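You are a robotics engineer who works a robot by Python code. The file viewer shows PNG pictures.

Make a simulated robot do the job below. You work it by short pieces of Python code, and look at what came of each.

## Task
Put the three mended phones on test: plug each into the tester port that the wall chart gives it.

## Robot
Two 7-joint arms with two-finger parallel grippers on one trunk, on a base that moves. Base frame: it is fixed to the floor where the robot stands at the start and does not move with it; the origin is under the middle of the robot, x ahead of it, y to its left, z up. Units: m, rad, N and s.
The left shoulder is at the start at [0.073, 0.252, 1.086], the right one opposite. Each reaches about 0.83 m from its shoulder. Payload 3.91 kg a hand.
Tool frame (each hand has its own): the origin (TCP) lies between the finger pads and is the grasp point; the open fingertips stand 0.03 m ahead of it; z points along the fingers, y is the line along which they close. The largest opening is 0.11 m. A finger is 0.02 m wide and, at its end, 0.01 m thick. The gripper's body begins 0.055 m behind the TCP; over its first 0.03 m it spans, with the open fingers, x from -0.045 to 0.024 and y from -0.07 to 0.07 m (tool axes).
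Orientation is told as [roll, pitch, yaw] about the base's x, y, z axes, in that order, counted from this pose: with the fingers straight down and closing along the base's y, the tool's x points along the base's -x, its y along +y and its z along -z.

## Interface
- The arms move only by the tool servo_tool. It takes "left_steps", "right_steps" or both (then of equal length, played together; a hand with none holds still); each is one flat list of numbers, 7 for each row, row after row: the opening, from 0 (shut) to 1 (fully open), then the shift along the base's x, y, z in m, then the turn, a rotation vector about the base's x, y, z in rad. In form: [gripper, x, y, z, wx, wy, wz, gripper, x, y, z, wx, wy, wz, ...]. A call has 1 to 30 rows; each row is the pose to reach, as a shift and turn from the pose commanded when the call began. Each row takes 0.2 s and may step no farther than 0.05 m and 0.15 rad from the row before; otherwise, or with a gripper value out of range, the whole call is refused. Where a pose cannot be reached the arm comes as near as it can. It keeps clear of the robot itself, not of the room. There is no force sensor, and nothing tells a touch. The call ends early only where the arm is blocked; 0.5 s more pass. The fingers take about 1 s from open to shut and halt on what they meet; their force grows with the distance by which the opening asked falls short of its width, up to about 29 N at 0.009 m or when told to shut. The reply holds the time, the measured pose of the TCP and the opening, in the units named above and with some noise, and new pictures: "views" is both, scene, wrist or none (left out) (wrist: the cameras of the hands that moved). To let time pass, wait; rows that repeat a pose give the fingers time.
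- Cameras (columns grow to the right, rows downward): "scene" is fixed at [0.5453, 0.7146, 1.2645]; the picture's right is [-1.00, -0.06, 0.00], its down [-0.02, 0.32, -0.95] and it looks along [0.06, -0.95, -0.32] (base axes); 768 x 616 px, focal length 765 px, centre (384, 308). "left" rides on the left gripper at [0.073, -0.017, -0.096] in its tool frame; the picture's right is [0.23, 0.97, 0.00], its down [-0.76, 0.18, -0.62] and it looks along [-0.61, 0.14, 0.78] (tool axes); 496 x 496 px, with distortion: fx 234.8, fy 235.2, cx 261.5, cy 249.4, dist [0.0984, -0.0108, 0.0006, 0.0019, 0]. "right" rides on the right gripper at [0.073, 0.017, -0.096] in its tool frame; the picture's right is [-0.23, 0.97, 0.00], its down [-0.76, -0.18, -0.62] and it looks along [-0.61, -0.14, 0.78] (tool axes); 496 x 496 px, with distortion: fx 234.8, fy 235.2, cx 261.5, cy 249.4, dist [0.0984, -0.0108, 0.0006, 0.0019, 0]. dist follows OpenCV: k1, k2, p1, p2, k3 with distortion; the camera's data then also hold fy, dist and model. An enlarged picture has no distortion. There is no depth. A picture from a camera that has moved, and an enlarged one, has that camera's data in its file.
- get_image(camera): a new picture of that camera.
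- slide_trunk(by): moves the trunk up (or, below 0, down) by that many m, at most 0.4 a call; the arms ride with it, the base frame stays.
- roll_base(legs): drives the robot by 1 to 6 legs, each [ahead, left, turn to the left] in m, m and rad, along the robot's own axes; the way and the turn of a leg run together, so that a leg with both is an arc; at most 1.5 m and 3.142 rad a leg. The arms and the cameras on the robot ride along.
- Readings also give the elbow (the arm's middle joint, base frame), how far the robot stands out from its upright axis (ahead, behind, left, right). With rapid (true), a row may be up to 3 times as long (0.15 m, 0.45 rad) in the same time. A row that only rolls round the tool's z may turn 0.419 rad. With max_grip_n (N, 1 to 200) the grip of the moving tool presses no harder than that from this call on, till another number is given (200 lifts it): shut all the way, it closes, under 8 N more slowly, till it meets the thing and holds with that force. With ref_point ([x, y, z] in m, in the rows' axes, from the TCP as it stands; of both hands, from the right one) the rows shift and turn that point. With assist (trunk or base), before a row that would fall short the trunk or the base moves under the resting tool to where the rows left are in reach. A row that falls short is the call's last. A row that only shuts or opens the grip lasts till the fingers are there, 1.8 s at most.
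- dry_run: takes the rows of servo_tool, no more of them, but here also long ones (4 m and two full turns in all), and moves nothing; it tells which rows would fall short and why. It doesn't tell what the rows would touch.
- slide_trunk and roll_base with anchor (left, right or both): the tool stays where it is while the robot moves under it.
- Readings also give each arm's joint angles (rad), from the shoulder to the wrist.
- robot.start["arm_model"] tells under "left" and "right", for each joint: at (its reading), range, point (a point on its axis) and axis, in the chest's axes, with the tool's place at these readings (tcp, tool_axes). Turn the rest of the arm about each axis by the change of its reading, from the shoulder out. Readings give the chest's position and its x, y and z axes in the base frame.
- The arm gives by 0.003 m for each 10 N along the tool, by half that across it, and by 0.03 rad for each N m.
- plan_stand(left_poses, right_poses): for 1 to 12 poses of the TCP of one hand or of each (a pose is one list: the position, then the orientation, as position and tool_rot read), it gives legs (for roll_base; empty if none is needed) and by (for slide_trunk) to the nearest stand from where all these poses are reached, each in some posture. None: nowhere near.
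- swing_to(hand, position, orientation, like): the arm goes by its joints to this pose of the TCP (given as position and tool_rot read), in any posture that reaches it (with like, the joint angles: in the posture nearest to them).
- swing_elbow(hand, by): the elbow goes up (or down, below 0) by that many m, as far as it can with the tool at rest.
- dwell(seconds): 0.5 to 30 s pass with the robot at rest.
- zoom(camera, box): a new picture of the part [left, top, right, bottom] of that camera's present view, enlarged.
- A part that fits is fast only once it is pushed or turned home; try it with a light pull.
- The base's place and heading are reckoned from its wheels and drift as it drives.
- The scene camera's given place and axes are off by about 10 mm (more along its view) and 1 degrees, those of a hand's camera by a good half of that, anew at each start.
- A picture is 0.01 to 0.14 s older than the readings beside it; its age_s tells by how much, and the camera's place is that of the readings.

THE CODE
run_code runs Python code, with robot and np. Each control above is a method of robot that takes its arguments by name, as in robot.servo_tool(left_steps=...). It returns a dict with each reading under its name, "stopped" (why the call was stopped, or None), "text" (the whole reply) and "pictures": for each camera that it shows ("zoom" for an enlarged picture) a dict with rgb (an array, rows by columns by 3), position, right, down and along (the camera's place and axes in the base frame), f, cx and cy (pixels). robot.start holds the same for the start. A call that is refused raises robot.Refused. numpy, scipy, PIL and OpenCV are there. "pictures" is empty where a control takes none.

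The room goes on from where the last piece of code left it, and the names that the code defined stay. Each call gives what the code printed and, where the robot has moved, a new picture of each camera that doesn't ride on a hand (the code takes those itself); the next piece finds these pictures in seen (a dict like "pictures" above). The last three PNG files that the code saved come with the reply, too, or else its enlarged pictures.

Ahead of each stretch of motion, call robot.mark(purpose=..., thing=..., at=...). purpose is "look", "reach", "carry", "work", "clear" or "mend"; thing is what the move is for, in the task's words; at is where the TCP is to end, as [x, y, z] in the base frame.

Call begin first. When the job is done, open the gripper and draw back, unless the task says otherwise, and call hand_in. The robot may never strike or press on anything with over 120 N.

Request:
begin()

```text
The code runs in /workdir/runs/start0.
t: 0.0
left_position: [0.3418, 0.1313, 1.1437]
left_tool_rot: [-0.002, 0.001, -0.001]
left_opening: 0.1103
left_joint angles: [2.454, 0.565, -1.105, 2.046, 2.173, -1.97, 1.677]
left_elbow: [0.3446, 0.4071, 1.1997]
right_position: [0.4291, -0.2552, 1.2046]
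right_tool_rot: [0.0, 0.002, -0.001]
right_opening: 0.11
right_joint angles: [2.808, 0.803, -1.553, 1.681, 2.152, -2.011, 1.016]
right_elbow: [0.266, -0.4727, 1.2507]
trunk travel left (down, up): [-0.35, 0.164]
robot x, y, heading: [0.0013, 0.0034, 0.002]
stands out: [0.481, 0.306, 0.481, 0.539]
chest position: [0.0568, -0.0001, 1.0966]
chest axes: [[0.8595, 0.0, -0.5112], [0.0, 1.0, 0.0], [0.5112, 0.0, 0.8595]]
at 0 s; pictures: scene
```

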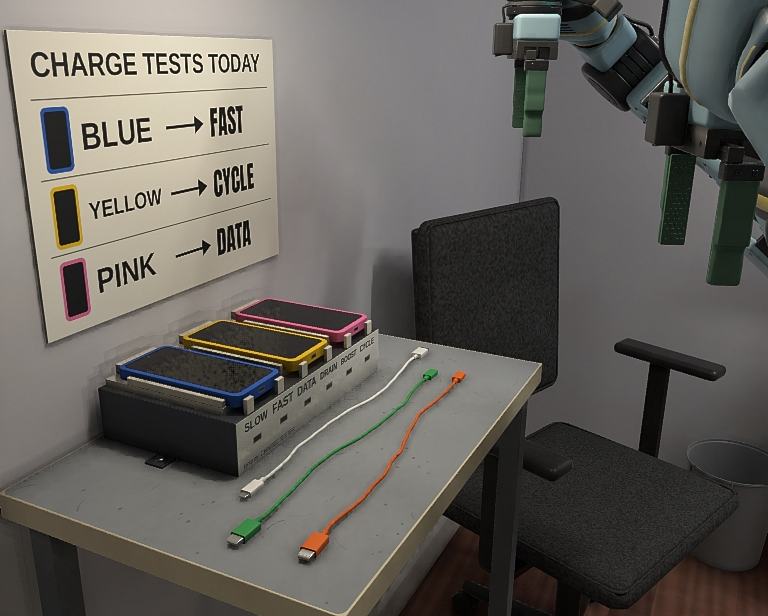

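```python
from PIL import Image
import json
print(robot.start.keys())
print(robot.start['arm_model'])
def save(p,name):
    Image.fromarray(np.asarray(p['rgb']).astype(np.uint8)).save(name)
z1=robot.zoom(camera='scene',box=[220,290,420,490])['pictures']['zoom']
z2=robot.zoom(camera='scene',box=[210,450,350,590])['pictures']['zoom']
z3=robot.zoom(camera='scene',box=[390,320,490,420])['pictures']['zoom']
save(z1,'z1.png');save(z2,'z2.png');save(z3,'z3.png')
print({k:v for k,v in z1.items() if k!='rgb'}, z1['rgb'].shape)
```

```text
dict_keys(['stopped', 'text', 't', 'left_position', 'left_tool_rot', 'left_opening', 'left_joint angles', 'left_elbow', 'right_position', 'right_tool_rot', 'right_opening', 'right_joint angles', 'right_elbow', 'trunk travel left (down, up)', 'robot x, y, heading', 'stands out', 'chest position', 'chest axes', 'pictures', 'arm_model'])
{'left': {'at': [2.45428, 0.56479, -1.10567, 2.04483, 2.17363, -1.97013, 1.67726], 'range': [[-1.15192, 2.96706], [-0.40143, 2.56563], [-2.56563, 2.56563], [0.03491, 2.51327], [-2.86234, 2.86234], [-2.00713, 2.00713], [-3.00197, 3.00197]], 'point': [[0.02, 0.182, 0.0], [0.02, 0.252, 0.0], [0.0735, 0.3054, 0.0652], [0.1971, 0.4075, 0.2369], [0.1829, 0.3214, 0.2912], [0.1238, 0.13, 0.3506], [0.1519, 0.13, 0.3034]], 'axis': [[0.0, -1.0, 0.0], [-0.773, 0.0, 0.6345], [-0.5359, -0.5353, -0.6529], [0.8432, -0.3789, -0.3815], [0.283, 0.916, -0.2843], [-0.8546, 0.1063, -0.5083], [-0.5111, 0.0002, 0.8595]], 'slides': [False, False, False, False, False, False, False], 'tcp': [0.2209, 0.13, 0.1873], 'tool_axes': [[-0.8595, 0.0, -0.5111], [0.0001, 1.0, -0.0002], [0.5111, -0.0002, -0.8595]]}, 'right': {'at': [2.80754, 0.80338, -1.55282, 1.68145, 2.15269, -2.00992, 1.01596], 'range': [[-1.15192, 2.96706], [-0.40143, 2.56563], [-2.56563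, 2.56563], [0.03491, 2.51327], [-2.86234, 2.86234], [-2.00713, 2.00713], [-3.00197, 3.00197]], 'point': [[0.02, -0.182, 0.0], [0.02, -0.252, 0.0], [0.0427, -0.3239, 0.0655], [0.1023, -0.4707, 0.2389], [0.1287, -0.4142, 0.3206], [0.1689, -0.2535, 0.4478], [0.197, -0.2535, 0.4005]], 'axis': [[0.0, -1.0, 0.0], [0.9447, 0.0, -0.3278], [0.2276, -0.7197, 0.6559], [-0.9488, -0.0125, 0.3155], [0.1924, 0.7694, 0.6091], [0.7306, -0.5267, 0.4345], [0.5111, 0.0, -0.8595]], 'slides': [False, False, False, False, False, False, False], 'tcp': [0.266, -0.2535, 0.2845], 'tool_axes': [[-0.8595, -0.0001, -0.5111], [0.0, 1.0, 0.0], [0.5111, 0.0, -0.8595]]}}
{'position': array([0.5453, 0.7146, 1.2645]), 'right': array([-0.9982, -0.0607,  0.    ]), 'down': array([-0.0195,  0.3211, -0.9469]), 'along': array([ 0.0575, -0.9451, -0.3217]), 'f': 2355.7, 'cx': 581.1, 'cy': 55.4, 'age_s': 0.134} (616, 768, 3)
at 0 s; pictures: z1.png, z2.png, z3.png
```

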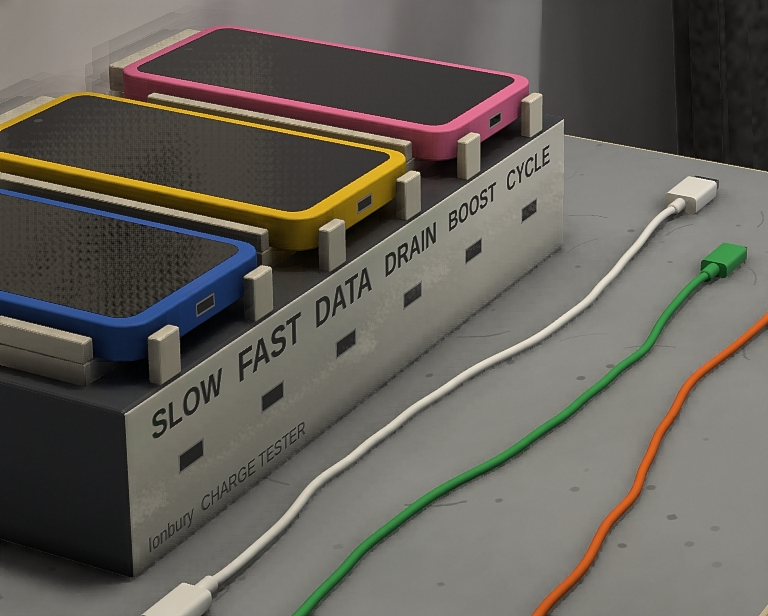

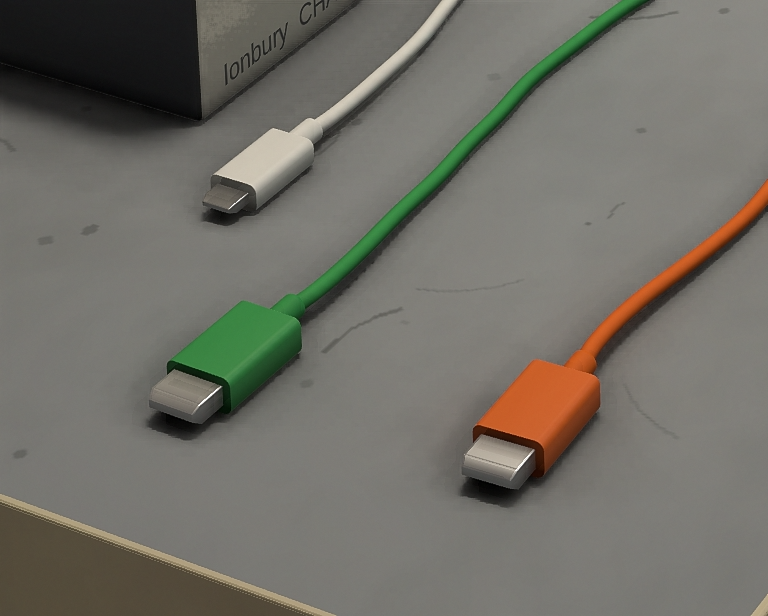

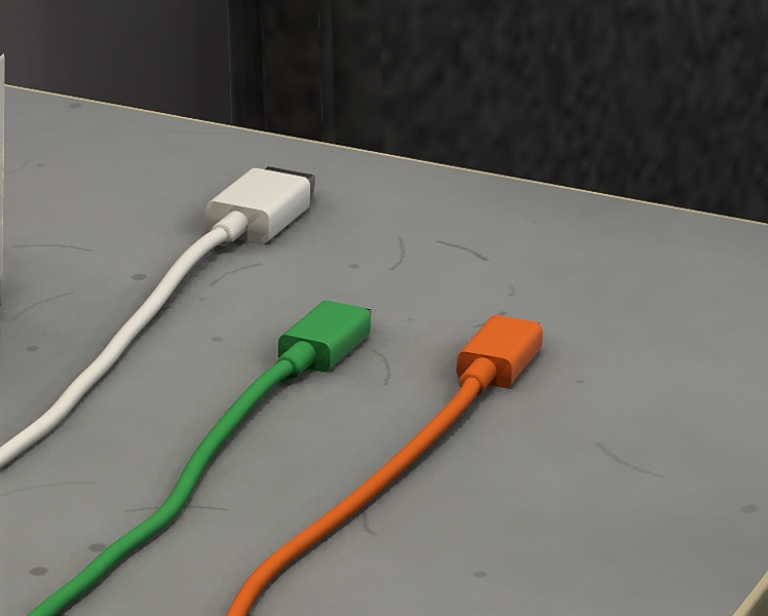

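```python
L0=robot.get_image(camera='left')['pictures']['left']
R0=robot.get_image(camera='right')['pictures']['right']
S0=robot.get_image(camera='scene')['pictures']['scene']
save(L0,'l.png');save(R0,'r.png')
for p in (L0,R0,S0): print({k:v for k,v in p.items() if k!='rgb'})
```

```text
{'position': array([0.2687, 0.1127, 1.2411]), 'right': array([-2.278e-01,  9.737e-01,  3.000e-04]), 'down': array([0.7609, 0.1779, 0.624 ]), 'along': array([ 0.6075,  0.1423, -0.7814]), 'f': 234.8, 'cx': 261.5, 'cy': 249.4, 'fy': 235.2, 'dist': array([ 0.0984, -0.0108,  0.0006,  0.0019,  0.    ]), 'model': 'radial', 'age_s': 0.138}
{'position': array([ 0.3591, -0.2365,  1.3016]), 'right': array([ 2.259e-01,  9.742e-01, -6.000e-04]), 'down': array([ 0.7624, -0.1763,  0.6227]), 'along': array([ 0.6066, -0.1411, -0.7825]), 'f': 234.8, 'cx': 261.5, 'cy': 249.4, 'fy': 235.2, 'dist': array([ 0.0984, -0.0108,  0.0006,  0.0019,  0.    ]), 'model': 'radial', 'age_s': 0.126}
{'position': array([0.5453, 0.7146, 1.2645]), 'right': array([-0.9982, -0.0607,  0.    ]), 'down': array([-0.0195,  0.3211, -0.9469]), 'along': array([ 0.0575, -0.9451, -0.3217]), 'f': 764.8, 'cx': 384.0, 'cy': 308.0, 'age_s': 0.134}
at 0 s; pictures: l.png, r.png
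```

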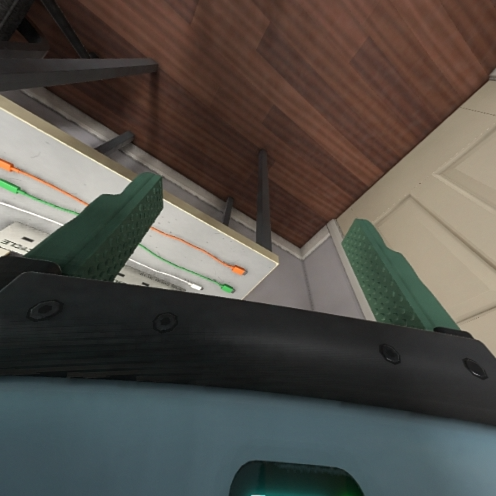

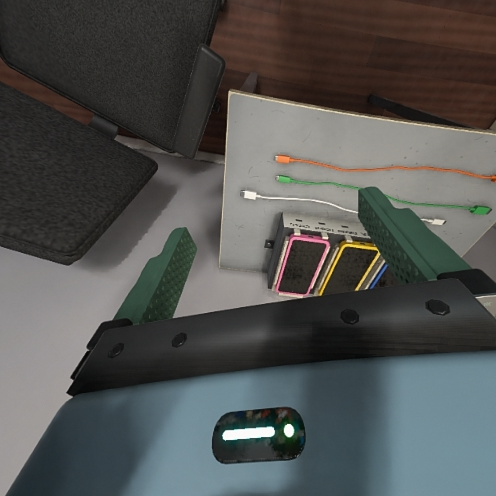

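```python
def zoom(cam,box,name=None):
    p=robot.zoom(camera=cam,box=[float(b) for b in box])['pictures']['zoom']
    if name: save(p,name)
    return p
zr1=zoom('right',[215,140,385,310],'z1.png')
zr2=zoom('right',[395,145,495,245],'z2.png')
zl1=zoom('left',[170,225,290,345],'z3.png')
for p in (zr1,zr2,zl1): print({k:v for k,v in p.items() if k!='rgb'},p['rgb'].shape)
```

```text
{'position': array([ 0.3591, -0.2365,  1.3016]), 'right': array([ 2.259e-01,  9.742e-01, -6.000e-04]), 'down': array([ 0.7624, -0.1763,  0.6227]), 'along': array([ 0.6066, -0.1411, -0.7825]), 'f': 698.6, 'cx': 138.3, 'cy': 317.8, 'age_s': 0.126} (496, 496, 3)
{'position': array([ 0.3591, -0.2365,  1.3016]), 'right': array([ 2.259e-01,  9.742e-01, -6.000e-04]), 'down': array([ 0.7624, -0.1763,  0.6227]), 'along': array([ 0.6066, -0.1411, -0.7825]), 'f': 1218.7, 'cx': -643.5, 'cy': 517.5, 'age_s': 0.126} (496, 496, 3)
{'position': array([0.2687, 0.1127, 1.2411]), 'right': array([-2.278e-01,  9.737e-01,  3.000e-04]), 'down': array([0.7609, 0.1779, 0.624 ]), 'along': array([ 0.6075,  0.1423, -0.7814]), 'f': 980.9, 'cx': 377.1, 'cy': 102.8, 'age_s': 0.138} (496, 496, 3)
at 0 s; pictures: z1.png, z2.png, z3.png
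```

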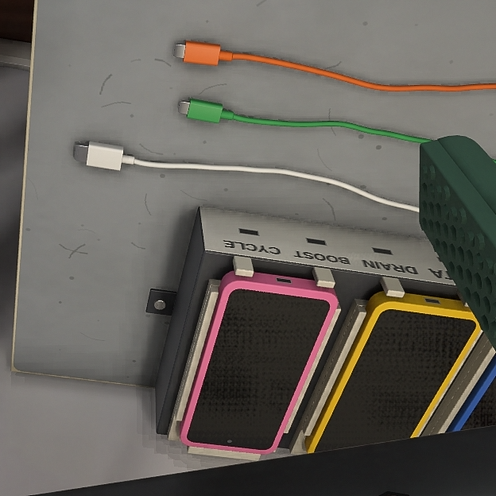

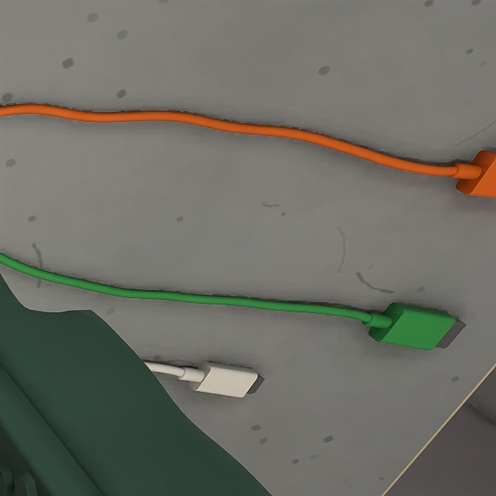

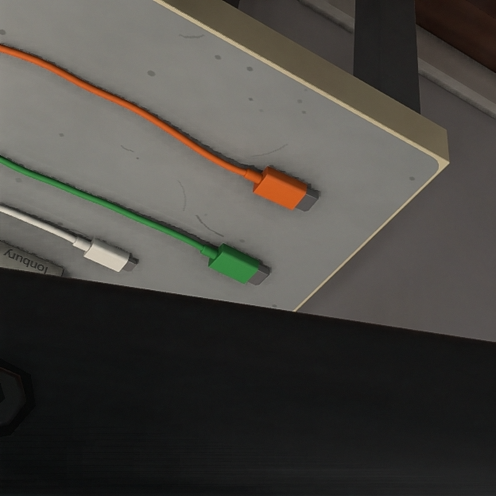

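```python
import cv2
from scipy.spatial.transform import Rotation as Rot
from scipy.optimize import least_squares
np.set_printoptions(precision=4,suppress=True,linewidth=150)
def ray(p,u,v):
    if 'dist' in p and p.get('dist') is not None:
        K=np.array([[p['f'],0,p['cx']],[0,p.get('fy',p['f']),p['cy']],[0,0,1]])
        x,y=cv2.undistortPoints(np.array([[[u,v]]],float),K,np.array(p['dist']))[0,0]
    else:
        x=(u-p['cx'])/p['f'];y=(v-p['cy'])/p['f']
    d=x*np.array(p['right'])+y*np.array(p['down'])+np.array(p['along'])
    return np.array(p['position']),d/np.linalg.norm(d)
def proj(p,X):
    d=np.array(X)-p['position']
    c=np.array([d@p['right'],d@p['down'],d@p['along']])
    if 'dist' in p and p.get('dist') is not None:
        K=np.array([[p['f'],0,p['cx']],[0,p.get('fy',p['f']),p['cy']],[0,0,1]])
        return cv2.projectPoints(c.reshape(1,3),np.zeros(3),np.zeros(3),K,np.array(p['dist']))[0].ravel()
    return np.array([p['cx']+p['f']*c[0]/c[2],p['cy']+p['f']*c[1]/c[2]])
def tri(*obs):
    A=np.zeros((3,3));b=np.zeros(3);rs=[]
    for p,u,v in obs:
        o,d=ray(p,u,v);M=np.eye(3)-np.outer(d,d);A+=M;b+=M@o;rs.append((o,M))
    X=np.linalg.solve(A,b)
    return X,[round(float(np.linalg.norm(M@(X-o))),4) for o,M in rs]
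def onz(p,u,v,z):
    o,d=ray(p,u,v);return o+d*(z-o[2])/d[2]
print('orange small',tri((z3,505,333),(zr1,202,54)))
print('green small',tri((z3,328,322),(zr1,204,111)))
print('white big',tri((z3,262,189),(zr1,105,156)))
print('white small',tri((z2,262,157),(zr2,228,380),(zl1,107,256)))
print('green big',tri((z2,234,341),(zr2,420,327),(zl1,236,264)))
print('orange big',tri((z2,538,399),(zl1,281,189)))
print('CYCLE',tri((z1,529,209),(zr1,248,231)))
print('BOOST',tri((z1,473,250),(zr1,316,241)))
print('DRAIN',tri((z1,412,295),(zr1,382,251)))
print('pink',tri((z1,495,120),(zr1,284,280)))
print('yellow',tri((z1,365,203),(zr1,432,301)))
print('table corner far right',tri((S0,542,364),(R0,229,91)))
print('table corner near',tri((S0,330,616),(L0,278,260)))
```

```text
orange small (array([ 0.5048, -0.2296,  0.8533]), [0.0036, 0.0036])
green small (array([ 0.5426, -0.2347,  0.8527]), [0.0031, 0.0031])
white big (array([ 0.558 , -0.3065,  0.8548]), [0.003, 0.003])
white small (array([0.7151, 0.061 , 0.855 ]), [0.002, 0.0031, 0.0038])
green big (array([0.7046, 0.1332, 0.8559]), [0.0012, 0.0025, 0.0028])
orange big (array([0.6409, 0.1461, 0.8528]), [0.0, 0.0])
CYCLE (array([ 0.6264, -0.2196,  0.8776]), [0.0022, 0.0022])
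BOOST (array([ 0.6456, -0.1736,  0.8779]), [0.002, 0.002])
DRAIN (array([ 0.6649, -0.128 ,  0.8778]), [0.002, 0.002])
pink (array([ 0.639 , -0.2032,  0.9245]), [0.0024, 0.0024])
yellow (array([ 0.6791, -0.1079,  0.925 ]), [0.002, 0.002])
table corner far right (array([ 0.3869, -0.2966,  0.8419]), [0.0041, 0.0041])
table corner near (array([0.6123, 0.2285, 0.8376]), [0.0069, 0.0069])
at 0 s; pictures: none, as the robot has not moved
```

```python
za=zoom('scene',[232,350,360,453],'z1.png')
zb=zoom('scene',[275,310,403,413],'z2.png')
zc=zoom('scene',[640,140,768,300],'z3.png')
```

```text
at 0 s; pictures: z1.png, z2.png, z3.png
```

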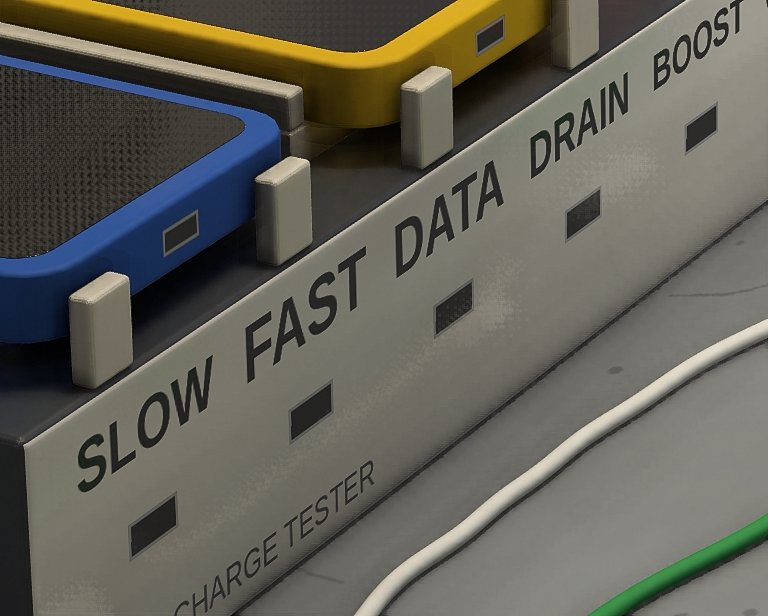

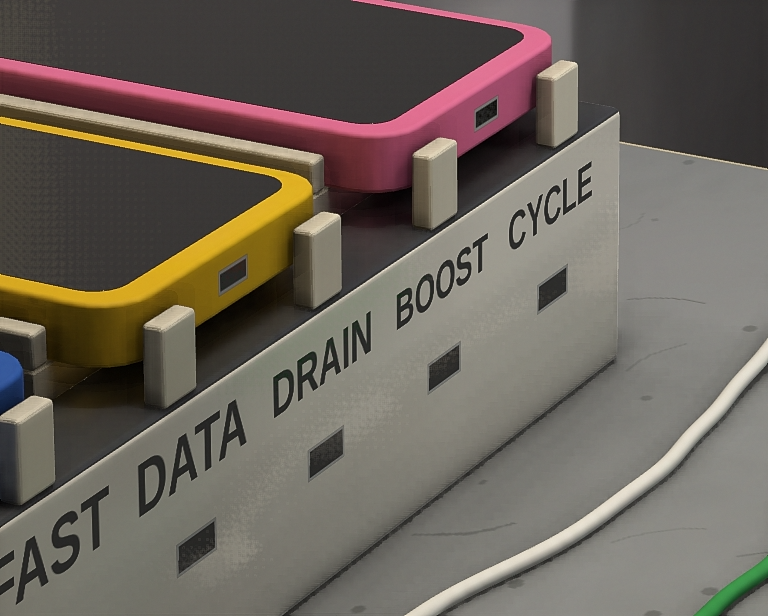

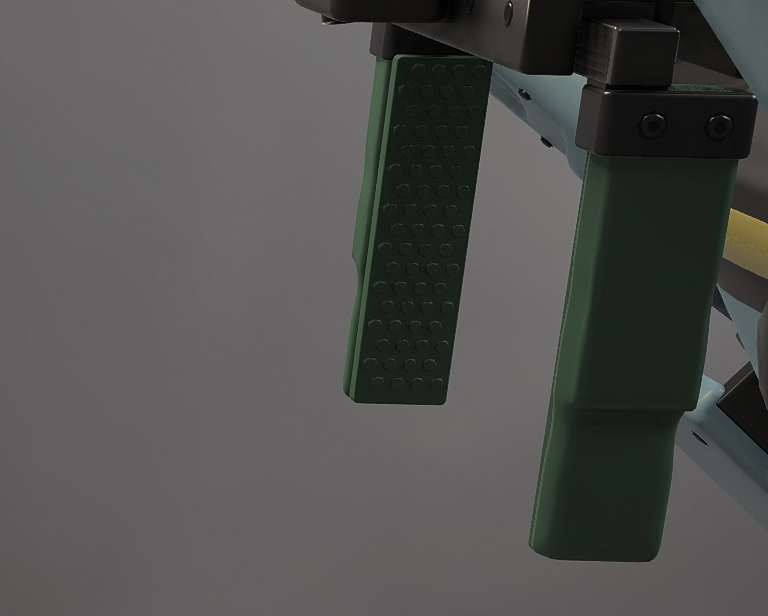

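```python
zd=zoom('right',[232,140,312,220],'z1.png')
ze=zoom('left',[178,240,258,320],'z2.png')
zf=zoom('scene',[218,468,346,571],'z3.png')
print(robot.start['text'])
```

```text
t: 0.0
left_position: [0.3418, 0.1313, 1.1437]
left_tool_rot: [-0.002, 0.001, -0.001]
left_opening: 0.1103
left_joint angles: [2.454, 0.565, -1.105, 2.046, 2.173, -1.97, 1.677]
left_elbow: [0.3446, 0.4071, 1.1997]
right_position: [0.4291, -0.2552, 1.2046]
right_tool_rot: [0.0, 0.002, -0.001]
right_opening: 0.11
right_joint angles: [2.808, 0.803, -1.553, 1.681, 2.152, -2.011, 1.016]
right_elbow: [0.266, -0.4727, 1.2507]
trunk travel left (down, up): [-0.35, 0.164]
robot x, y, heading: [0.0013, 0.0034, 0.002]
stands out: [0.481, 0.306, 0.481, 0.539]
chest position: [0.0568, -0.0001, 1.0966]
chest axes: [[0.8595, 0.0, -0.5112], [0.0, 1.0, 0.0], [0.5112, 0.0, 0.8595]]
at 0 s; pictures: z1.png, z2.png, z3.png
```

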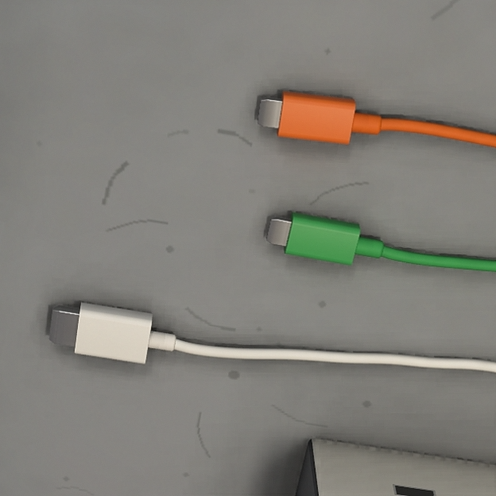

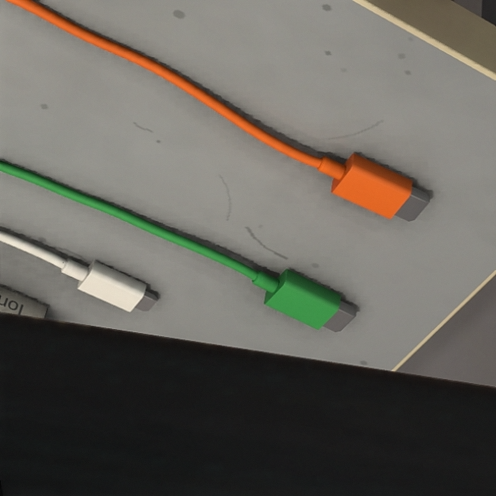

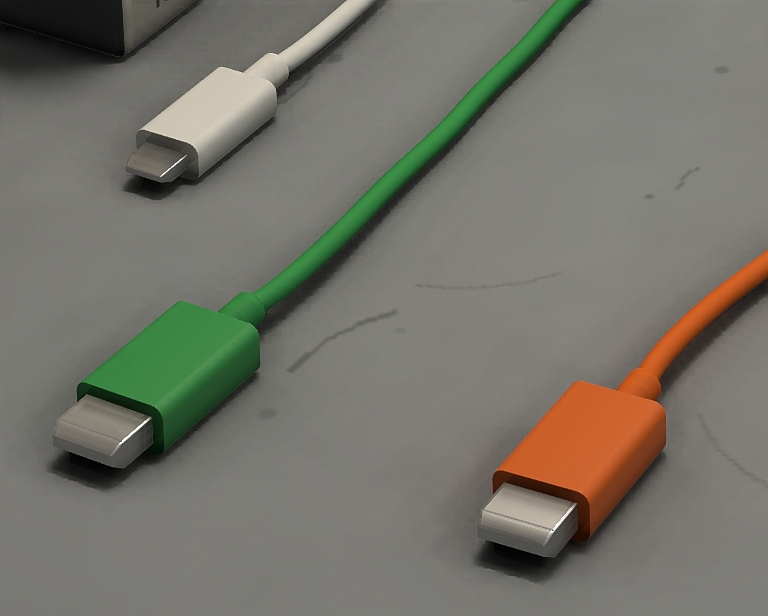

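```python
def Rz(a): return Rot.from_euler('z',a).as_matrix()
zt=0.856
for name,pts in dict(orange_s=[(259,111),(280,113),(352,121),(381,124),(282,90),(278,134)],green_s=[(268,231),(290,233),(358,244),(383,249),(293,211),(286,252)],white_b=[(51,327),(78,328),(149,338),(174,342),(81,303),(75,352)]).items():
    P=[onz(zd,*q,zt) for q in pts]
    print(name,'tongue',np.linalg.norm(P[0]-P[1]),'body',np.linalg.norm(P[1]-P[2]),'relief',np.linalg.norm(P[2]-P[3]),'w',np.linalg.norm(P[4]-P[5]),'yaw',np.degrees(np.arctan2(*(P[0]-P[3])[[1,0]])),(P[1]+P[2])/2)
yawT=np.radians(-22.8)
n=np.array([np.cos(yawT),np.sin(yawT),0]);u=np.array([-n[1],n[0],0]);O=np.array([0.6264,-0.2196,0.8776])
def sd(s,d,z): 
    p=O+s*u-d*n;p[2]=z;return p
def pose(p,yawdeg,pitch=0): return [*map(float,p),0.,float(np.radians(pitch)),float(np.radians(yawdeg))]
Rp=[pose(sd(-0.1065,0.029,0.876),-113),pose(sd(-0.05,0.09,0.876),-113),pose(sd(0,0.012,0.905),-23),pose(sd(0.02,0.005,0.952),-23),pose(sd(0.227,0.005,0.952),-23),pose(sd(-0.1,0.03,1.0),-113)]
Lp=[pose(sd(0.355,0.065,0.876),67),pose(sd(0.343,0.128,0.876),67),pose(sd(0.293,0.027,0.876),67),pose(sd(0.2,0.012,0.905),-23),pose(sd(0.15,0.012,0.905),-23),pose(sd(0.123,0.005,0.952),-23)]
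print(robot.plan_stand(left_poses=Lp,right_poses=Rp)['text'])
print(robot.plan_stand(right_poses=Rp+Lp)['text'])
print(robot.plan_stand(right_poses=Rp[:4])['text'])
```

```text
orange_s tongue 0.006310493503298548 body 0.02177292447418996 relief 0.008798206397760286 w 0.012871540163203394 yaw -108.98146750526755 [ 0.5068 -0.2303  0.856 ]
green_s tongue 0.006961873481681934 body 0.02191273658218142 relief 0.008192612417780387 w 0.013362239872019085 yaw -112.15448420420766 [ 0.5445 -0.2343  0.856 ]
white_b tongue 0.008836223872990899 body 0.023485330588315503 relief 0.008347479432786666 w 0.017497800109030664 yaw -110.56937884072197 [ 0.5606 -0.307   0.856 ]
legs: [[0.225, 0.075, 0.0], [0.0, 0.0, -0.262]]
by: 0.0
legs: [[0.15, 0.225, 0.0]]
by: 0.0
legs: [[0.075, 0.0, 0.0]]
by: 0.0
at 0 s; pictures: scene
```

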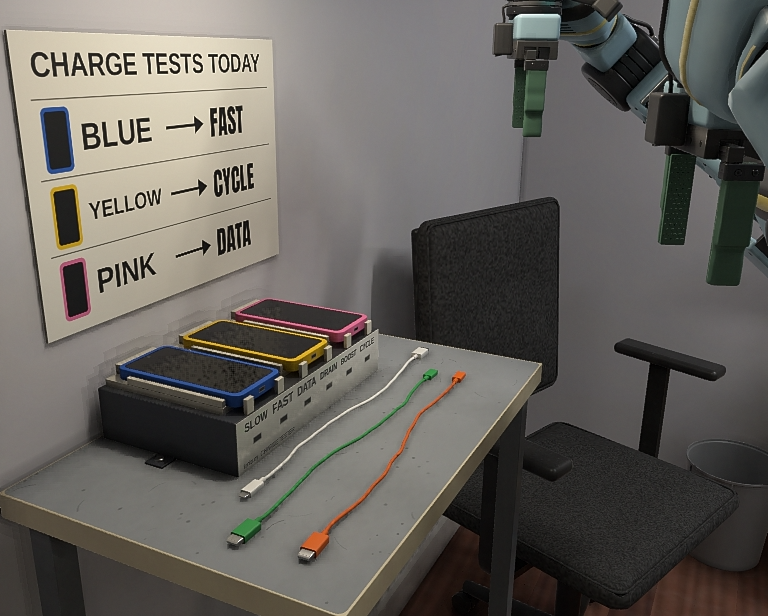

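```python
zg=zoom('scene',[470,0,660,152],'z1.png')
AM=robot.start['arm_model']
R0tool=np.diag([-1.,1,-1])
def Rtool(rpy): return Rot.from_euler('xyz',rpy).as_matrix()@R0tool
def rpy_of(R): return Rot.from_matrix(R@R0tool).as_euler('xyz')
def fk(hand,q):
    m=AM[hand];R=np.eye(3);t=np.zeros(3);pts=[]
    for i in range(7):
        a=np.array(m['axis'][i]);a/=np.linalg.norm(a);p=np.array(m['point'][i])
        pts.append(R@p+t)
        Ri=Rot.from_rotvec(a*(q[i]-m['at'][i])).as_matrix()
        t=R@(p-Ri@p)+t;R=R@Ri
    return R@np.array(m['tcp'])+t,R@np.array(m['tool_axes']).T,pts
Rc0=np.array(robot.start['chest axes']).T;pc0=np.array(robot.start['chest position'])
def chest(bx,by,bh): return Rz(bh)@pc0+np.array([bx,by,0]),Rz(bh)@Rc0
def ik(hand,ch,p,R,q0,w=0.02):
    pc,Rc=ch;rg=np.array(AM[hand]['range']);mid=rg.mean(1);half=(rg[:,1]-rg[:,0])/2
    pl=Rc.T@(p-pc);Rl=Rc.T@R
    def f(q):
        a,B,_=fk(hand,q)
        return np.r_[(a-pl)*30,Rot.from_matrix(B@Rl.T).as_rotvec()*6,w*(q-q0),0.02*((q-mid)/half)**5]
    r=least_squares(f,np.clip(q0,rg[:,0]+1e-4,rg[:,1]-1e-4),bounds=(rg[:,0],rg[:,1]),max_nfev=40)
    return r.x,np.linalg.norm(r.fun[:3])/30,np.linalg.norm(r.fun[3:6])/6
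def simpath(hand,ch,q,wps,N=5):
    a,B,_=fk(hand,q);p=ch[1]@a+ch[0];yaw=rpy_of(ch[1]@B)[2];out=[]
    for P,Y in wps:
        worst=0
        for k in range(1,N+1):
            q,e1,e2=ik(hand,ch,p+(P-p)*k/N,Rtool([0,0,yaw+(np.radians(Y)-yaw)*k/N]),q)
            worst=max(worst,e1+e2*0.1)
        p=P;yaw=np.radians(Y)
        print('  ',hand,P,Y,'worst %.4f'%worst,np.round(q,2),'elbow',np.round(ch[1]@fk(hand,q)[2][3]+ch[0],2))
qR=np.array(robot.start['right_joint angles']);qL=np.array(robot.start['left_joint angles'])
for sb,db in [(0.12,0.55),(0.30,0.55)]:
    b=sd(sb,db,0);ch=chest(b[0],b[1],yawT);print(sb,db,b)
    simpath('right',ch,qR,[(sd(-0.1065,0.029,0.876),-113),(sd(0,0.012,0.905),-23),(sd(0.355,0.065,0.876),67),(sd(0.15,0.012,0.905),-23),(sd(-0.05,0.09,0.876),-113),(sd(0.227,0.005,0.952),-23)])
    simpath('left',ch,qL,[(sd(0.355,0.065,0.876),67),(sd(0.15,0.012,0.905),-23),(sd(0.293,0.027,0.876),67),(sd(0.123,0.005,0.952),-23)])
```

```text
0.12 0.55 [0.1659 0.1042 0.    ]
   right [ 0.5584 -0.3065  0.876 ] -113 worst 0.0000 [ 2.25  0.78 -1.82  1.79  1.64 -1.4   2.57] elbow [ 0.29 -0.45  1.12]
   right [ 0.6153 -0.2149  0.905 ] -23 worst 0.0000 [ 2.23  0.49 -1.71  1.63  1.67 -1.48  1.13] elbow [ 0.37 -0.4   1.12]
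   right [0.704  0.1328 0.876 ] 67 worst 0.0318 [ 2.05 -0.4  -1.57  0.93  1.51 -1.46 -0.24] elbow [ 0.47 -0.13  1.07]
   right [ 0.6735 -0.0767  0.905 ] -23 worst 0.0051 [ 2.19  0.08 -1.67  1.32  1.68 -1.5   1.23] elbow [ 0.44 -0.28  1.11]
   right [ 0.5241 -0.2308  0.876 ] -113 worst 0.0000 [ 2.23  0.73 -1.78  2.01  1.6  -1.42  2.84] elbow [ 0.31 -0.44  1.11]
   right [ 0.7098 -0.0084  0.952 ] -23 worst 0.0000 [ 2.27 -0.19 -1.65  0.96  1.76 -1.57  1.15] elbow [ 0.46 -0.2   1.14]
   left [0.704  0.1328 0.876 ] 67 worst 0.0000 [ 2.22  0.87 -1.77  1.94  1.6  -1.44  2.63] elbow [0.64 0.43 1.11]
   left [ 0.6735 -0.0767  0.905 ] -23 worst 0.0000 [ 2.21  0.25 -1.69  1.47  1.68 -1.49  1.21] elbow [0.66 0.23 1.12]
   left [0.7151 0.061  0.876 ] 67 worst 0.0000 [ 2.22  0.65 -1.78  1.75  1.63 -1.42  2.66] elbow [0.66 0.36 1.11]
   left [ 0.6695 -0.1043  0.952 ] -23 worst 0.0000 [ 2.29  0.16 -1.67  1.36  1.76 -1.54  1.18] elbow [0.64 0.2  1.14]
0.3 0.55 [0.2356 0.2701 0.    ]
   right [ 0.5584 -0.3065  0.876 ] -113 worst 0.0000 [ 2.24  1.12 -1.8   1.67  1.62 -1.45  2.12] elbow [ 0.25 -0.32  1.1 ]
   right [ 0.6153 -0.2149  0.905 ] -23 worst 0.0000 [ 2.23  0.91 -1.71  1.71  1.64 -1.52  0.79] elbow [ 0.32 -0.3   1.11]
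   right [0.704  0.1328 0.876 ] 67 worst 0.0000 [ 2.16  0.06 -1.7   1.48  1.64 -1.45 -0.15] elbow [ 0.52 -0.11  1.1 ]
   right [ 0.6735 -0.0767  0.905 ] -23 worst 0.0000 [ 2.26  0.57 -1.75  1.67  1.69 -1.46  1.09] elbow [ 0.42 -0.25  1.13]
   right [ 0.5241 -0.2308  0.876 ] -113 worst 0.0000 [ 2.2   1.19 -1.75  1.99  1.57 -1.47  2.38] elbow [ 0.23 -0.32  1.1 ]
   right [ 0.7098 -0.0084  0.952 ] -23 worst 0.0000 [ 2.29  0.36 -1.67  1.51  1.75 -1.55  1.15] elbow [ 0.46 -0.2   1.14]
   left [0.704  0.1328 0.876 ] 67 worst 0.0000 [ 2.27  0.36 -1.83  1.75  1.69 -1.35  2.93] elbow [0.73 0.43 1.13]
   left [ 0.6735 -0.0767  0.905 ] -23 worst 0.0000 [ 2.17 -0.34 -1.66  0.79  1.69 -1.53  1.12] elbow [0.63 0.23 1.1 ]
   left [0.7151 0.061  0.876 ] 67 worst 0.0000 [ 2.22  0.15 -1.78  1.45  1.7  -1.39  2.84] elbow [0.72 0.37 1.12]
   left [ 0.6695 -0.1043  0.952 ] -23 worst 0.0130 [ 2.23 -0.4  -1.57  0.68  1.67 -1.58  1.08] elbow [0.61 0.21 1.12]
at 0 s; pictures: z1.png
```

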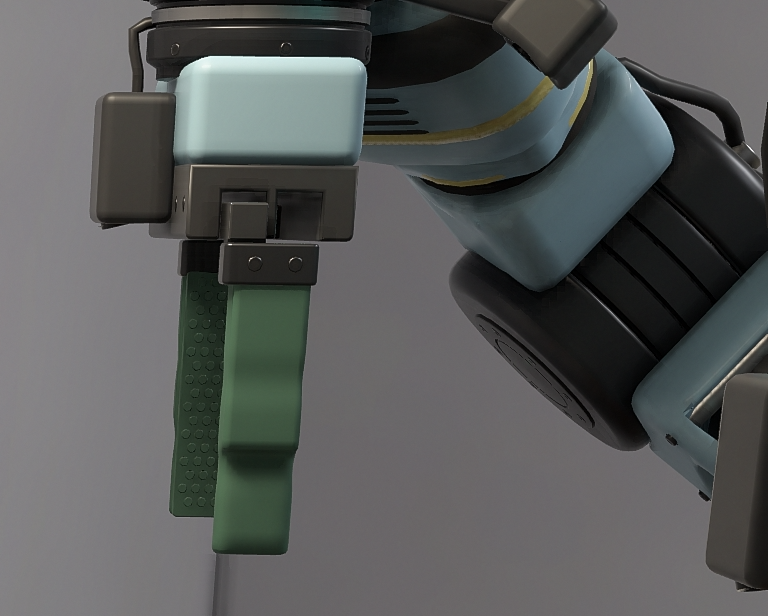

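```python
def tosd(P): 
    r=np.array(P)-O;return np.array([r@u,-r@n,P[2]])
for nm,a,b in [('back top A',(556,200),(158,168)),('back top B',(428,224),(72,264)),('armrest',(570,465),(212,50)),('armrest2',(724,372),(100,122))]:
    X,e=tri((S0,*a),(R0,*b));print(nm,X,e,tosd(X))
print('leg foot',onz(L0,263,150,0),tosd(onz(L0,263,150,0)),onz(L0,157,66,0),tosd(onz(L0,157,66,0)))
print('wall/door foot',[tosd(onz(L0,*q,0)) for q in [(302,246),(345,212),(490,80)]])
print('chair wheel',tosd(onz(L0,85,55,0.03)),tosd(onz(L0,10,20,0.05)))
for q in [(542,364),(2,494),(385,335),(340,614)]: print(tosd(onz(S0,*q,0.845)))
```

```text
back top A [ 0.394  -0.3419  1.0753] [0.0226, 0.0226] [-0.2029  0.1669  1.0753]
back top B [ 0.5559 -0.6201  0.9761] [0.0102, 0.0102] [-0.3965 -0.0902  0.9761]
armrest [ 0.3293 -0.333   0.6604] [0.0056, 0.0056] [-0.2197  0.23    0.6604]
armrest2 [ 0.2537 -0.3844  0.886 ] [0.159, 0.159] [-0.2964  0.2797  0.886 ]
leg foot [0.614  0.2011 0.    ] [0.383  0.1744 0.    ] [ 0.4133 -0.2852  0.    ] [-0.1431  0.171   0.    ]
wall/door foot [array([ 0.9514, -0.1615,  0.    ]), array([0.9837, 0.1758, 0.    ]), array([0.9807, 0.9012, 0.    ])]
chair wheel [-0.3555  0.043   0.03  ] [-0.554  -0.0073  0.05  ]
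[-0.1565  0.1969  0.845 ]
[ 0.406  -0.1959  0.845 ]
[-0.1617 -0.0511  0.845 ]
[0.4058 0.189  0.845 ]
at 0 s; pictures: none, as the robot has not moved
```

```python
x0,y0,h0=robot.start['robot x, y, heading']
b=sd(0.12,0.55,0);th=yawT-h0
dl=Rz(-h0)[:2,:2]@(b[:2]-[x0,y0])
V=np.array([[np.sin(th)/th,-(1-np.cos(th))/th],[(1-np.cos(th))/th,np.sin(th)/th]])
al=np.linalg.solve(V,dl);print(al,th)
endR=np.r_[b[:2],0]+Rz(yawT)@np.array(robot.start['right_position'])
robot.mark(purpose='reach',thing='the tester and its cables',at=[float(v) for v in endR])
r=robot.roll_base(legs=[[float(al[0]),float(al[1]),float(th)]])
print(r['text']);last=r
R1=robot.get_image(camera='right')['pictures']['right'];L1=robot.get_image(camera='left')['pictures']['left']
save(L1,'l.png');save(R1,'r.png')
```

```text
[0.1425 0.132 ] -0.39993506945470714
t: 2.2
left_position: [0.5284, 0.0907, 1.1436]
left_tool_rot: [-0.001, 0.001, -0.39]
left_opening: 0.1103
left_joint angles: [2.454, 0.565, -1.105, 2.046, 2.173, -1.97, 1.677]
left_elbow: [0.6381, 0.3443, 1.199]
right_position: [0.4647, -0.2968, 1.2044]
right_tool_rot: [0.001, 0.0, -0.392]
right_opening: 0.11
right_joint angles: [2.808, 0.803, -1.553, 1.681, 2.152, -2.011, 1.016]
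right_elbow: [0.2269, -0.4381, 1.2486]
trunk travel left (down, up): [-0.35, 0.164]
robot x, y, heading: [0.1625, 0.1042, -0.394]
stands out: [0.481, 0.306, 0.481, 0.539]
chest position: [0.2137, 0.0791, 1.096]
chest axes: [[0.7943, -0.328, -0.5113], [0.3815, 0.9244, -0.0002], [0.4727, -0.1949, 0.8594]]
at 2 s; pictures: scene, l.png, r.png
```

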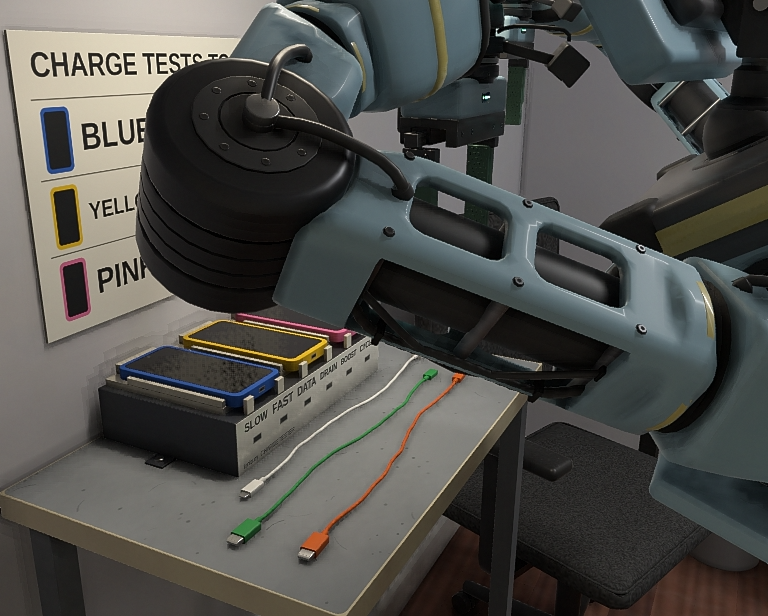

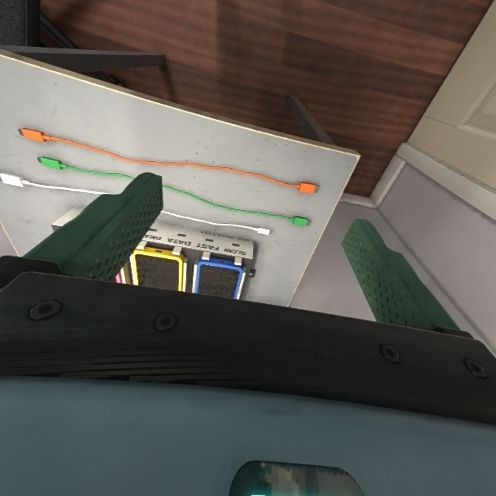

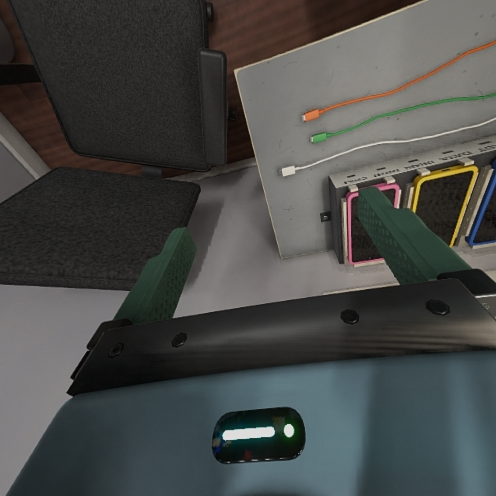

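```python
import time
t0=time.time()
rs=[robot.get_image(camera='right') for i in range(6)]
print(time.time()-t0,rs[0].keys())
for r in rs: print(r.get('right_position'),r.get('right_tool_rot'),r['pictures']['right']['position'],r['pictures']['right']['along'])
r=robot.zoom(camera='right',box=[270,90,400,220]);print(r.keys(),r['text'])
zr3=r['pictures']['zoom'];save(zr3,'z1.png')
zr4=zoom('right',[380,110,496,226],'z2.png')
zl3=zoom('left',[130,160,330,360],'z3.png')
```

```text
3.7435860633850098 dict_keys(['stopped', 'text', 'taken', 'pictures'])
None None [ 0.4045 -0.2527  1.3019] [ 0.5068 -0.3617 -0.7826]
None None [ 0.4045 -0.2527  1.3019] [ 0.5068 -0.3617 -0.7826]
None None [ 0.4045 -0.2527  1.3019] [ 0.5068 -0.3617 -0.7826]
None None [ 0.4045 -0.2527  1.3019] [ 0.5068 -0.3617 -0.7826]
None None [ 0.4045 -0.2527  1.3019] [ 0.5068 -0.3617 -0.7826]
None None [ 0.4045 -0.2527  1.3019] [ 0.5068 -0.3617 -0.7826]
dict_keys(['stopped', 'text', '3.94 times; it has an f, cx and cy of its own', 'pictures']) 3.94 times; it has an f, cx and cy of its own
at 2 s; pictures: z1.png, z2.png, z3.png
```

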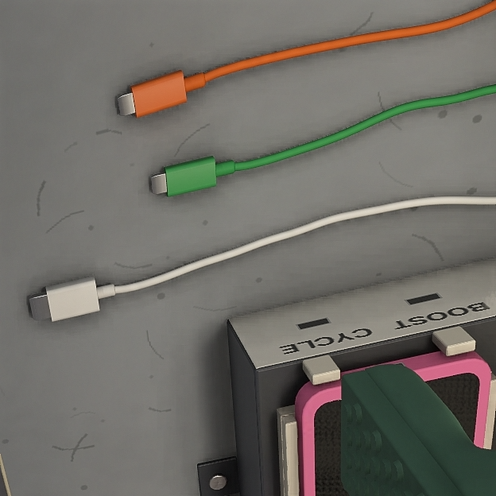

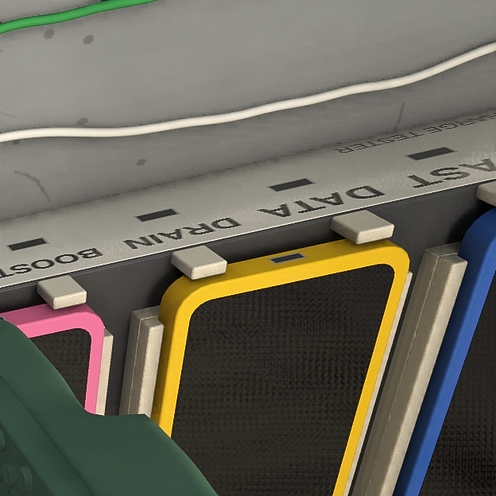

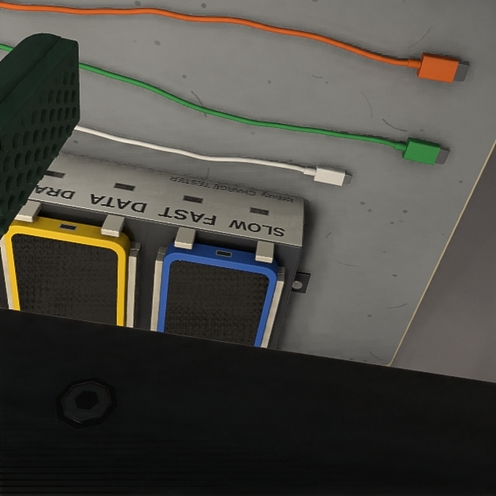

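```python
# ---------- bundle adjustment ----------
VIEWS={}   # key -> dict(cam,pos,R,epoch)
OBS=[]     # (viewkey,name,x,y,sigma)  normalised coords
def vkey(cam,p,epoch):
    k=(cam,)+tuple(np.round(p['position'],5))+tuple(np.round(p['along'],5))
    if k not in VIEWS:
        Rm=np.array([p['right'],p['down'],p['along']]).T
        U,_,Vt=np.linalg.svd(Rm);VIEWS[k]=dict(cam=cam,pos=np.array(p['position']),R=U@Vt,epoch=epoch)
    return k
def norm_xy(p,uu,vv):
    if p.get('dist') is not None:
        K=np.array([[p['f'],0,p['cx']],[0,p.get('fy',p['f']),p['cy']],[0,0,1]])
        return cv2.undistortPoints(np.array([[[uu,vv]]],float),K,np.array(p['dist']))[0,0]
    return np.array([(uu-p['cx'])/p['f'],(vv-p['cy'])/p['f']])
def add(cam,p,epoch,pts,sig=1.2):
    k=vkey(cam,p,epoch)
    for nm,(a,b) in pts.items():
        x,y=norm_xy(p,a+0.5,b+0.5);OBS.append((k,nm,x,y,sig/p['f']))
add('scene',z3,0,dict(os=(505,333),gs=(328,320),wb=(262,187)),4)
add('scene',zf,0,dict(ws=(199,106),gb=(167,353),ob=(576,440)),4)
add('scene',za,0,dict(SLOW=(153,525),FAST=(311,411),DATA=(453,308),DRAIN=(583,214),BOOST=(701,127),blue=(181,233),yellow=(490,35)))
add('scene',zb,0,dict(CYCLE=(552,289),pink=(486,112)))
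add('right',zr1,0,dict(CYCLE=(248,231),BOOST=(316,241),DRAIN=(382,251),pink=(284,280),yellow=(432,301)))
add('right',zd,0,dict(os=(316,117),gs=(324,239),wb=(113,333)),2)
add('right',zr2,0,dict(ws=(229,381),gb=(422,328)),3)
add('left',ze,0,dict(ws=(114,289),gb=(305,301),ob=(376,189)),3)
add('right',zr3,1,dict(os=(160,95),gs=(191,177),wb=(73,300),CYCLE=(313,323),BOOST=(423,299)))
add('right',zr4,1,dict(DRAIN=(157,215),DATA=(293,185),FAST=(431,153),yellow=(287,259)))
add('left',zl3,1,dict(ob=(440,68),gb=(423,152),ws=(331,177),DATA=(125,186),FAST=(192,199),SLOW=(260,211),yellow=(68,226),blue=(224,252)))
CAL={c:np.zeros(6) for c in('left','right','scene')};EP=np.zeros(3);PTS={};VD={}
C0=np.array([0.63,-0.08,0])
def campose(v,cal,ep,vd=np.zeros(6)):
    R=v['R']@Rot.from_rotvec(cal[3:]).as_matrix();pos=v['pos']+v['R']@cal[:3]
    R=Rot.from_rotvec(vd[3:]).as_matrix()@R;pos=pos+vd[:3]
    if v['epoch']==0:
        Q=Rz(ep[2]);R=Q@R;pos=Q@(pos-C0)+C0+[ep[0],ep[1],0]
    return pos,R
EXTRA=[]
def ba(verbose=True):
    global EP
    names=sorted({o[1] for o in OBS});keys=[k for k in VIEWS if any(o[0]==k for o in OBS)]
    for nm in names:
        if nm not in PTS:
            A=np.eye(3)*1e-9;bb=np.zeros(3)
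            for k,m,x,y,s in OBS:
                if m==nm:
                    pos,R=campose(VIEWS[k],CAL[VIEWS[k]['cam']],EP);d=R@[x,y,1];d/=np.linalg.norm(d);M=np.eye(3)-np.outer(d,d);A+=M;bb+=M@pos
            PTS[nm]=np.linalg.solve(A,bb)
    cams=['left','right','scene'];ni={m:i for i,m in enumerate(names)}
    x0=np.r_[np.concatenate([CAL[c] for c in cams]),EP,np.concatenate([VD.get(k,np.zeros(6)) for k in keys]),np.concatenate([PTS[m] for m in names])]
    grp={k:[o for o in OBS if o[0]==k] for k in keys}
    arr={k:(np.array([ni[o[1]] for o in g]),np.array([o[2:4] for o in g]),np.array([o[4] for o in g])) for k,g in grp.items()}
    def un(x): return {c:x[6*i:6*i+6] for i,c in enumerate(cams)},x[18:21],x[21:21+6*len(keys)].reshape(-1,6),x[21+6*len(keys):].reshape(-1,3)
    def f(x):
        cal,ep,vd,P=un(x);res=[]
        for j,k in enumerate(keys):
            v=VIEWS[k];pos,R=campose(v,cal[v['cam']],ep,vd[j]);ii,xy,s=arr[k]
            c=(P[ii]-pos)@R;res.append(((c[:,:2]/c[:,2:]-xy)/s[:,None]).ravel())
        for c in cams:
            sc=1 if c=='scene' else 0.55
            res.append(cal[c]/(sc*np.array([.007,.007,.012,.012,.012,.012])))
        res.append(ep/[.005,.005,.01]);res.append((vd/np.array([.0004]*3+[.0012]*3)).ravel())
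        for e in EXTRA: res.append(np.atleast_1d(e(cal,lambda m:P[ni[m]])).ravel())
        return np.concatenate(res)
    r=least_squares(f,x0,x_scale=0.001,loss='soft_l1',f_scale=2.5)
    cal,EP,vd,P=un(r.x);CAL.update(cal)
    for j,k in enumerate(keys): VD[k]=vd[j]
    for m in names: PTS[m]=P[ni[m]]
    cov=np.linalg.pinv(r.jac.T@r.jac);sg=np.sqrt(np.diag(cov));sP=un(sg)[3]
    if verbose:
        print('cost',r.cost,'n',len(r.fun),'ep',EP)
        for c in cams: print(c,CAL[c],'+-',un(sg)[0][c])
        for m in names:
            if not m.startswith('_'): print(m,PTS[m],'+-',sP[ni[m]])
        i=0
        for k in keys:
            for o in grp[k]:
                e=r.fun[i:i+2];i+=2
                if np.abs(e).max()>3: print(' outlier',k[:4],o[1],e)
ba()
```

```text
cost 7.100148390207848 n 141 ep [0.0035 0.0024 0.0105]
left [ 0.0016  0.0035  0.0076 -0.0024  0.001  -0.0027] +- [0.0034 0.0032 0.0048 0.0053 0.0056 0.0047]
right [-0.0034 -0.0013 -0.0033 -0.0019 -0.0008  0.0012] +- [0.0037 0.0032 0.0047 0.0052 0.0053 0.0044]
scene [ 0.0018  0.0004  0.0045  0.0052 -0.0045 -0.0074] +- [0.0053 0.0056 0.0089 0.0065 0.0057 0.0078]
BOOST [ 0.6502 -0.1738  0.8804] +- [0.0044 0.0036 0.0063]
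CYCLE [ 0.6317 -0.2198  0.8799] +- [0.0044 0.0038 0.0065]
DATA [ 0.6871 -0.0812  0.8807] +- [0.0045 0.0034 0.0061]
DRAIN [ 0.6686 -0.1276  0.8803] +- [0.0044 0.0034 0.0062]
FAST [ 0.7054 -0.0355  0.8808] +- [0.0046 0.0035 0.006 ]
SLOW [0.7237 0.0115 0.8815] +- [0.0047 0.0036 0.006 ]
blue [ 0.7215 -0.0096  0.9275] +- [0.0046 0.0035 0.0056]
gb [0.7052 0.1373 0.86  ] +- [0.0046 0.004  0.0061]
gs [ 0.5476 -0.2357  0.857 ] +- [0.0041 0.0038 0.0068]
ob [0.6411 0.1526 0.8597] +- [0.0041 0.0041 0.006 ]
os [ 0.5099 -0.2316  0.8573] +- [0.004  0.0038 0.0068]
pink [ 0.6443 -0.2034  0.927 ] +- [0.0043 0.0037 0.006 ]
wb [ 0.5639 -0.3083  0.8585] +- [0.0043 0.0044 0.0071]
ws [0.7179 0.0663 0.8581] +- [0.0047 0.0037 0.0062]
yellow [ 0.6831 -0.1072  0.927 ] +- [0.0044 0.0034 0.0057]
at 2 s; pictures: none, as the robot has not moved
```

```python
yawT=np.radians(-21.7);n=np.array([np.cos(yawT),np.sin(yawT),0]);u=np.array([-n[1],n[0],0]);O=PTS['CYCLE'].copy()
CMD={h:dict(p=np.array(last[h+'_position']),R=Rtool([0,0,-0.3925]),g=1.0) for h in('left','right')}
def prof(N,ramp=0.25):
    t=(np.arange(N)+0.5)/N;v=np.minimum(1,np.minimum(t,1-t)/ramp) if ramp>0 else np.ones(N)
    v=v+0.1;return np.cumsum(v)/v.sum()
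def bez(P,t):
    P=[np.array(p,float) for p in P]
    while len(P)>1: P=[(1-t)*a+t*b for a,b in zip(P[:-1],P[1:])]
    return P[0]
def ss(t,a,b,k=0.2):
    x=np.clip((t-a)/(b-a),0,1);vm=1/(1-k)
    return vm*x*x/(2*k) if x<k else (1-vm*(1-x)**2/(2*k) if x>1-k else vm*(x-k/2))
def plan(hand,ctrl,R=None,g=None,N=None,rwin=(0,1),gwin=(0,0.8),vmax=0.04,start=None,rv=None):
    c=start or CMD[hand];P=[c['p']]+[np.array(q,float) for q in ctrl]
    R=c['R'] if R is None else R;g=c['g'] if g is None else g
    if rv is None: rv=Rot.from_matrix(R@c['R'].T).as_rotvec()
    ts=np.linspace(0,1,200);C=np.array([bez(P,t) for t in ts]);L=np.r_[0,np.cumsum(np.linalg.norm(np.diff(C,axis=0),axis=1))]+ts*1e-9
    for M in ([N] if N else range(2,61)):
        out=[]
        for i,s in enumerate(prof(M)):
            t=(i+1)/M
            p=np.array([np.interp(s*L[-1],L,C[:,j]) for j in range(3)])
            out.append(dict(p=p,R=Rot.from_rotvec(rv*ss(t,*rwin)).as_matrix()@c['R'],g=c['g']+(g-c['g'])*np.clip((t-gwin[0])/(gwin[1]-gwin[0]),0,1)))
        seq=[c]+out
        if max(np.linalg.norm(a['p']-b['p']) for a,b in zip(seq,seq[1:]))<=vmax and max(Rot.from_matrix(a['R']@b['R'].T).magnitude() for a,b in zip(seq,seq[1:]))<=0.146: break
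    return out
def rows(hand,seq):
    c=CMD[hand];o=[]
    for s in seq: o+=[float(s['g']),*map(float,s['p']-c['p']),*map(float,Rot.from_matrix(s['R']@c['R'].T).as_rotvec())]
    return o
def dry(**seqs): print(robot.dry_run(**{h+'_steps':rows(h,s) for h,s in seqs.items()})['text'])
def go(extra=None,**seqs):
    global last
    M=max(len(s) for s in seqs.values());seqs={h:s+[s[-1]]*(M-len(s)) for h,s in seqs.items()}
    last=robot.servo_tool(views='none',**{h+'_steps':rows(h,s) for h,s in seqs.items()},**(extra or {}))
    for h,s in seqs.items():
        CMD[h]=dict(p=s[-1]['p'].copy(),R=s[-1]['R'].copy(),g=s[-1]['g'])
        pm=np.array(last[h+'_position']);Rm=Rtool(last[h+'_tool_rot'])
        print(h,'rows',M,'t',last['t'],'pos',pm,'err(mm)',np.round((pm-CMD[h]['p'])*1e3,1),'rot',np.round(np.degrees(last[h+'_tool_rot']),2),'rerr',np.round(Rot.from_matrix(Rm@CMD[h]['R'].T).as_rotvec(),4),'open',last[h+'_opening'],'q',last[h+'_joint angles'],'chest',last['chest position'])
    if last['stopped']: print('STOPPED',last['stopped'],last['text'])
    return last
def mark(purpose,thing,at): robot.mark(purpose=purpose,thing=thing,at=[float(v) for v in at])
def RY(deg,pitch=0,roll=0): return Rtool(np.radians([roll,pitch,deg]))
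def fw(deg): return np.array([np.cos(np.radians(deg)),np.sin(np.radians(deg)),0])
UP=np.array([0,0,1.])
tg=PTS['wb']-0.0027*fw(-110);tg[2]=0.925
seq=plan('right',[tg+[0,0,0.13],tg],R=RY(-110),g=0.36)
dry(right=seq)
```

```text
every row is in reach
at 2 s; pictures: scene
```

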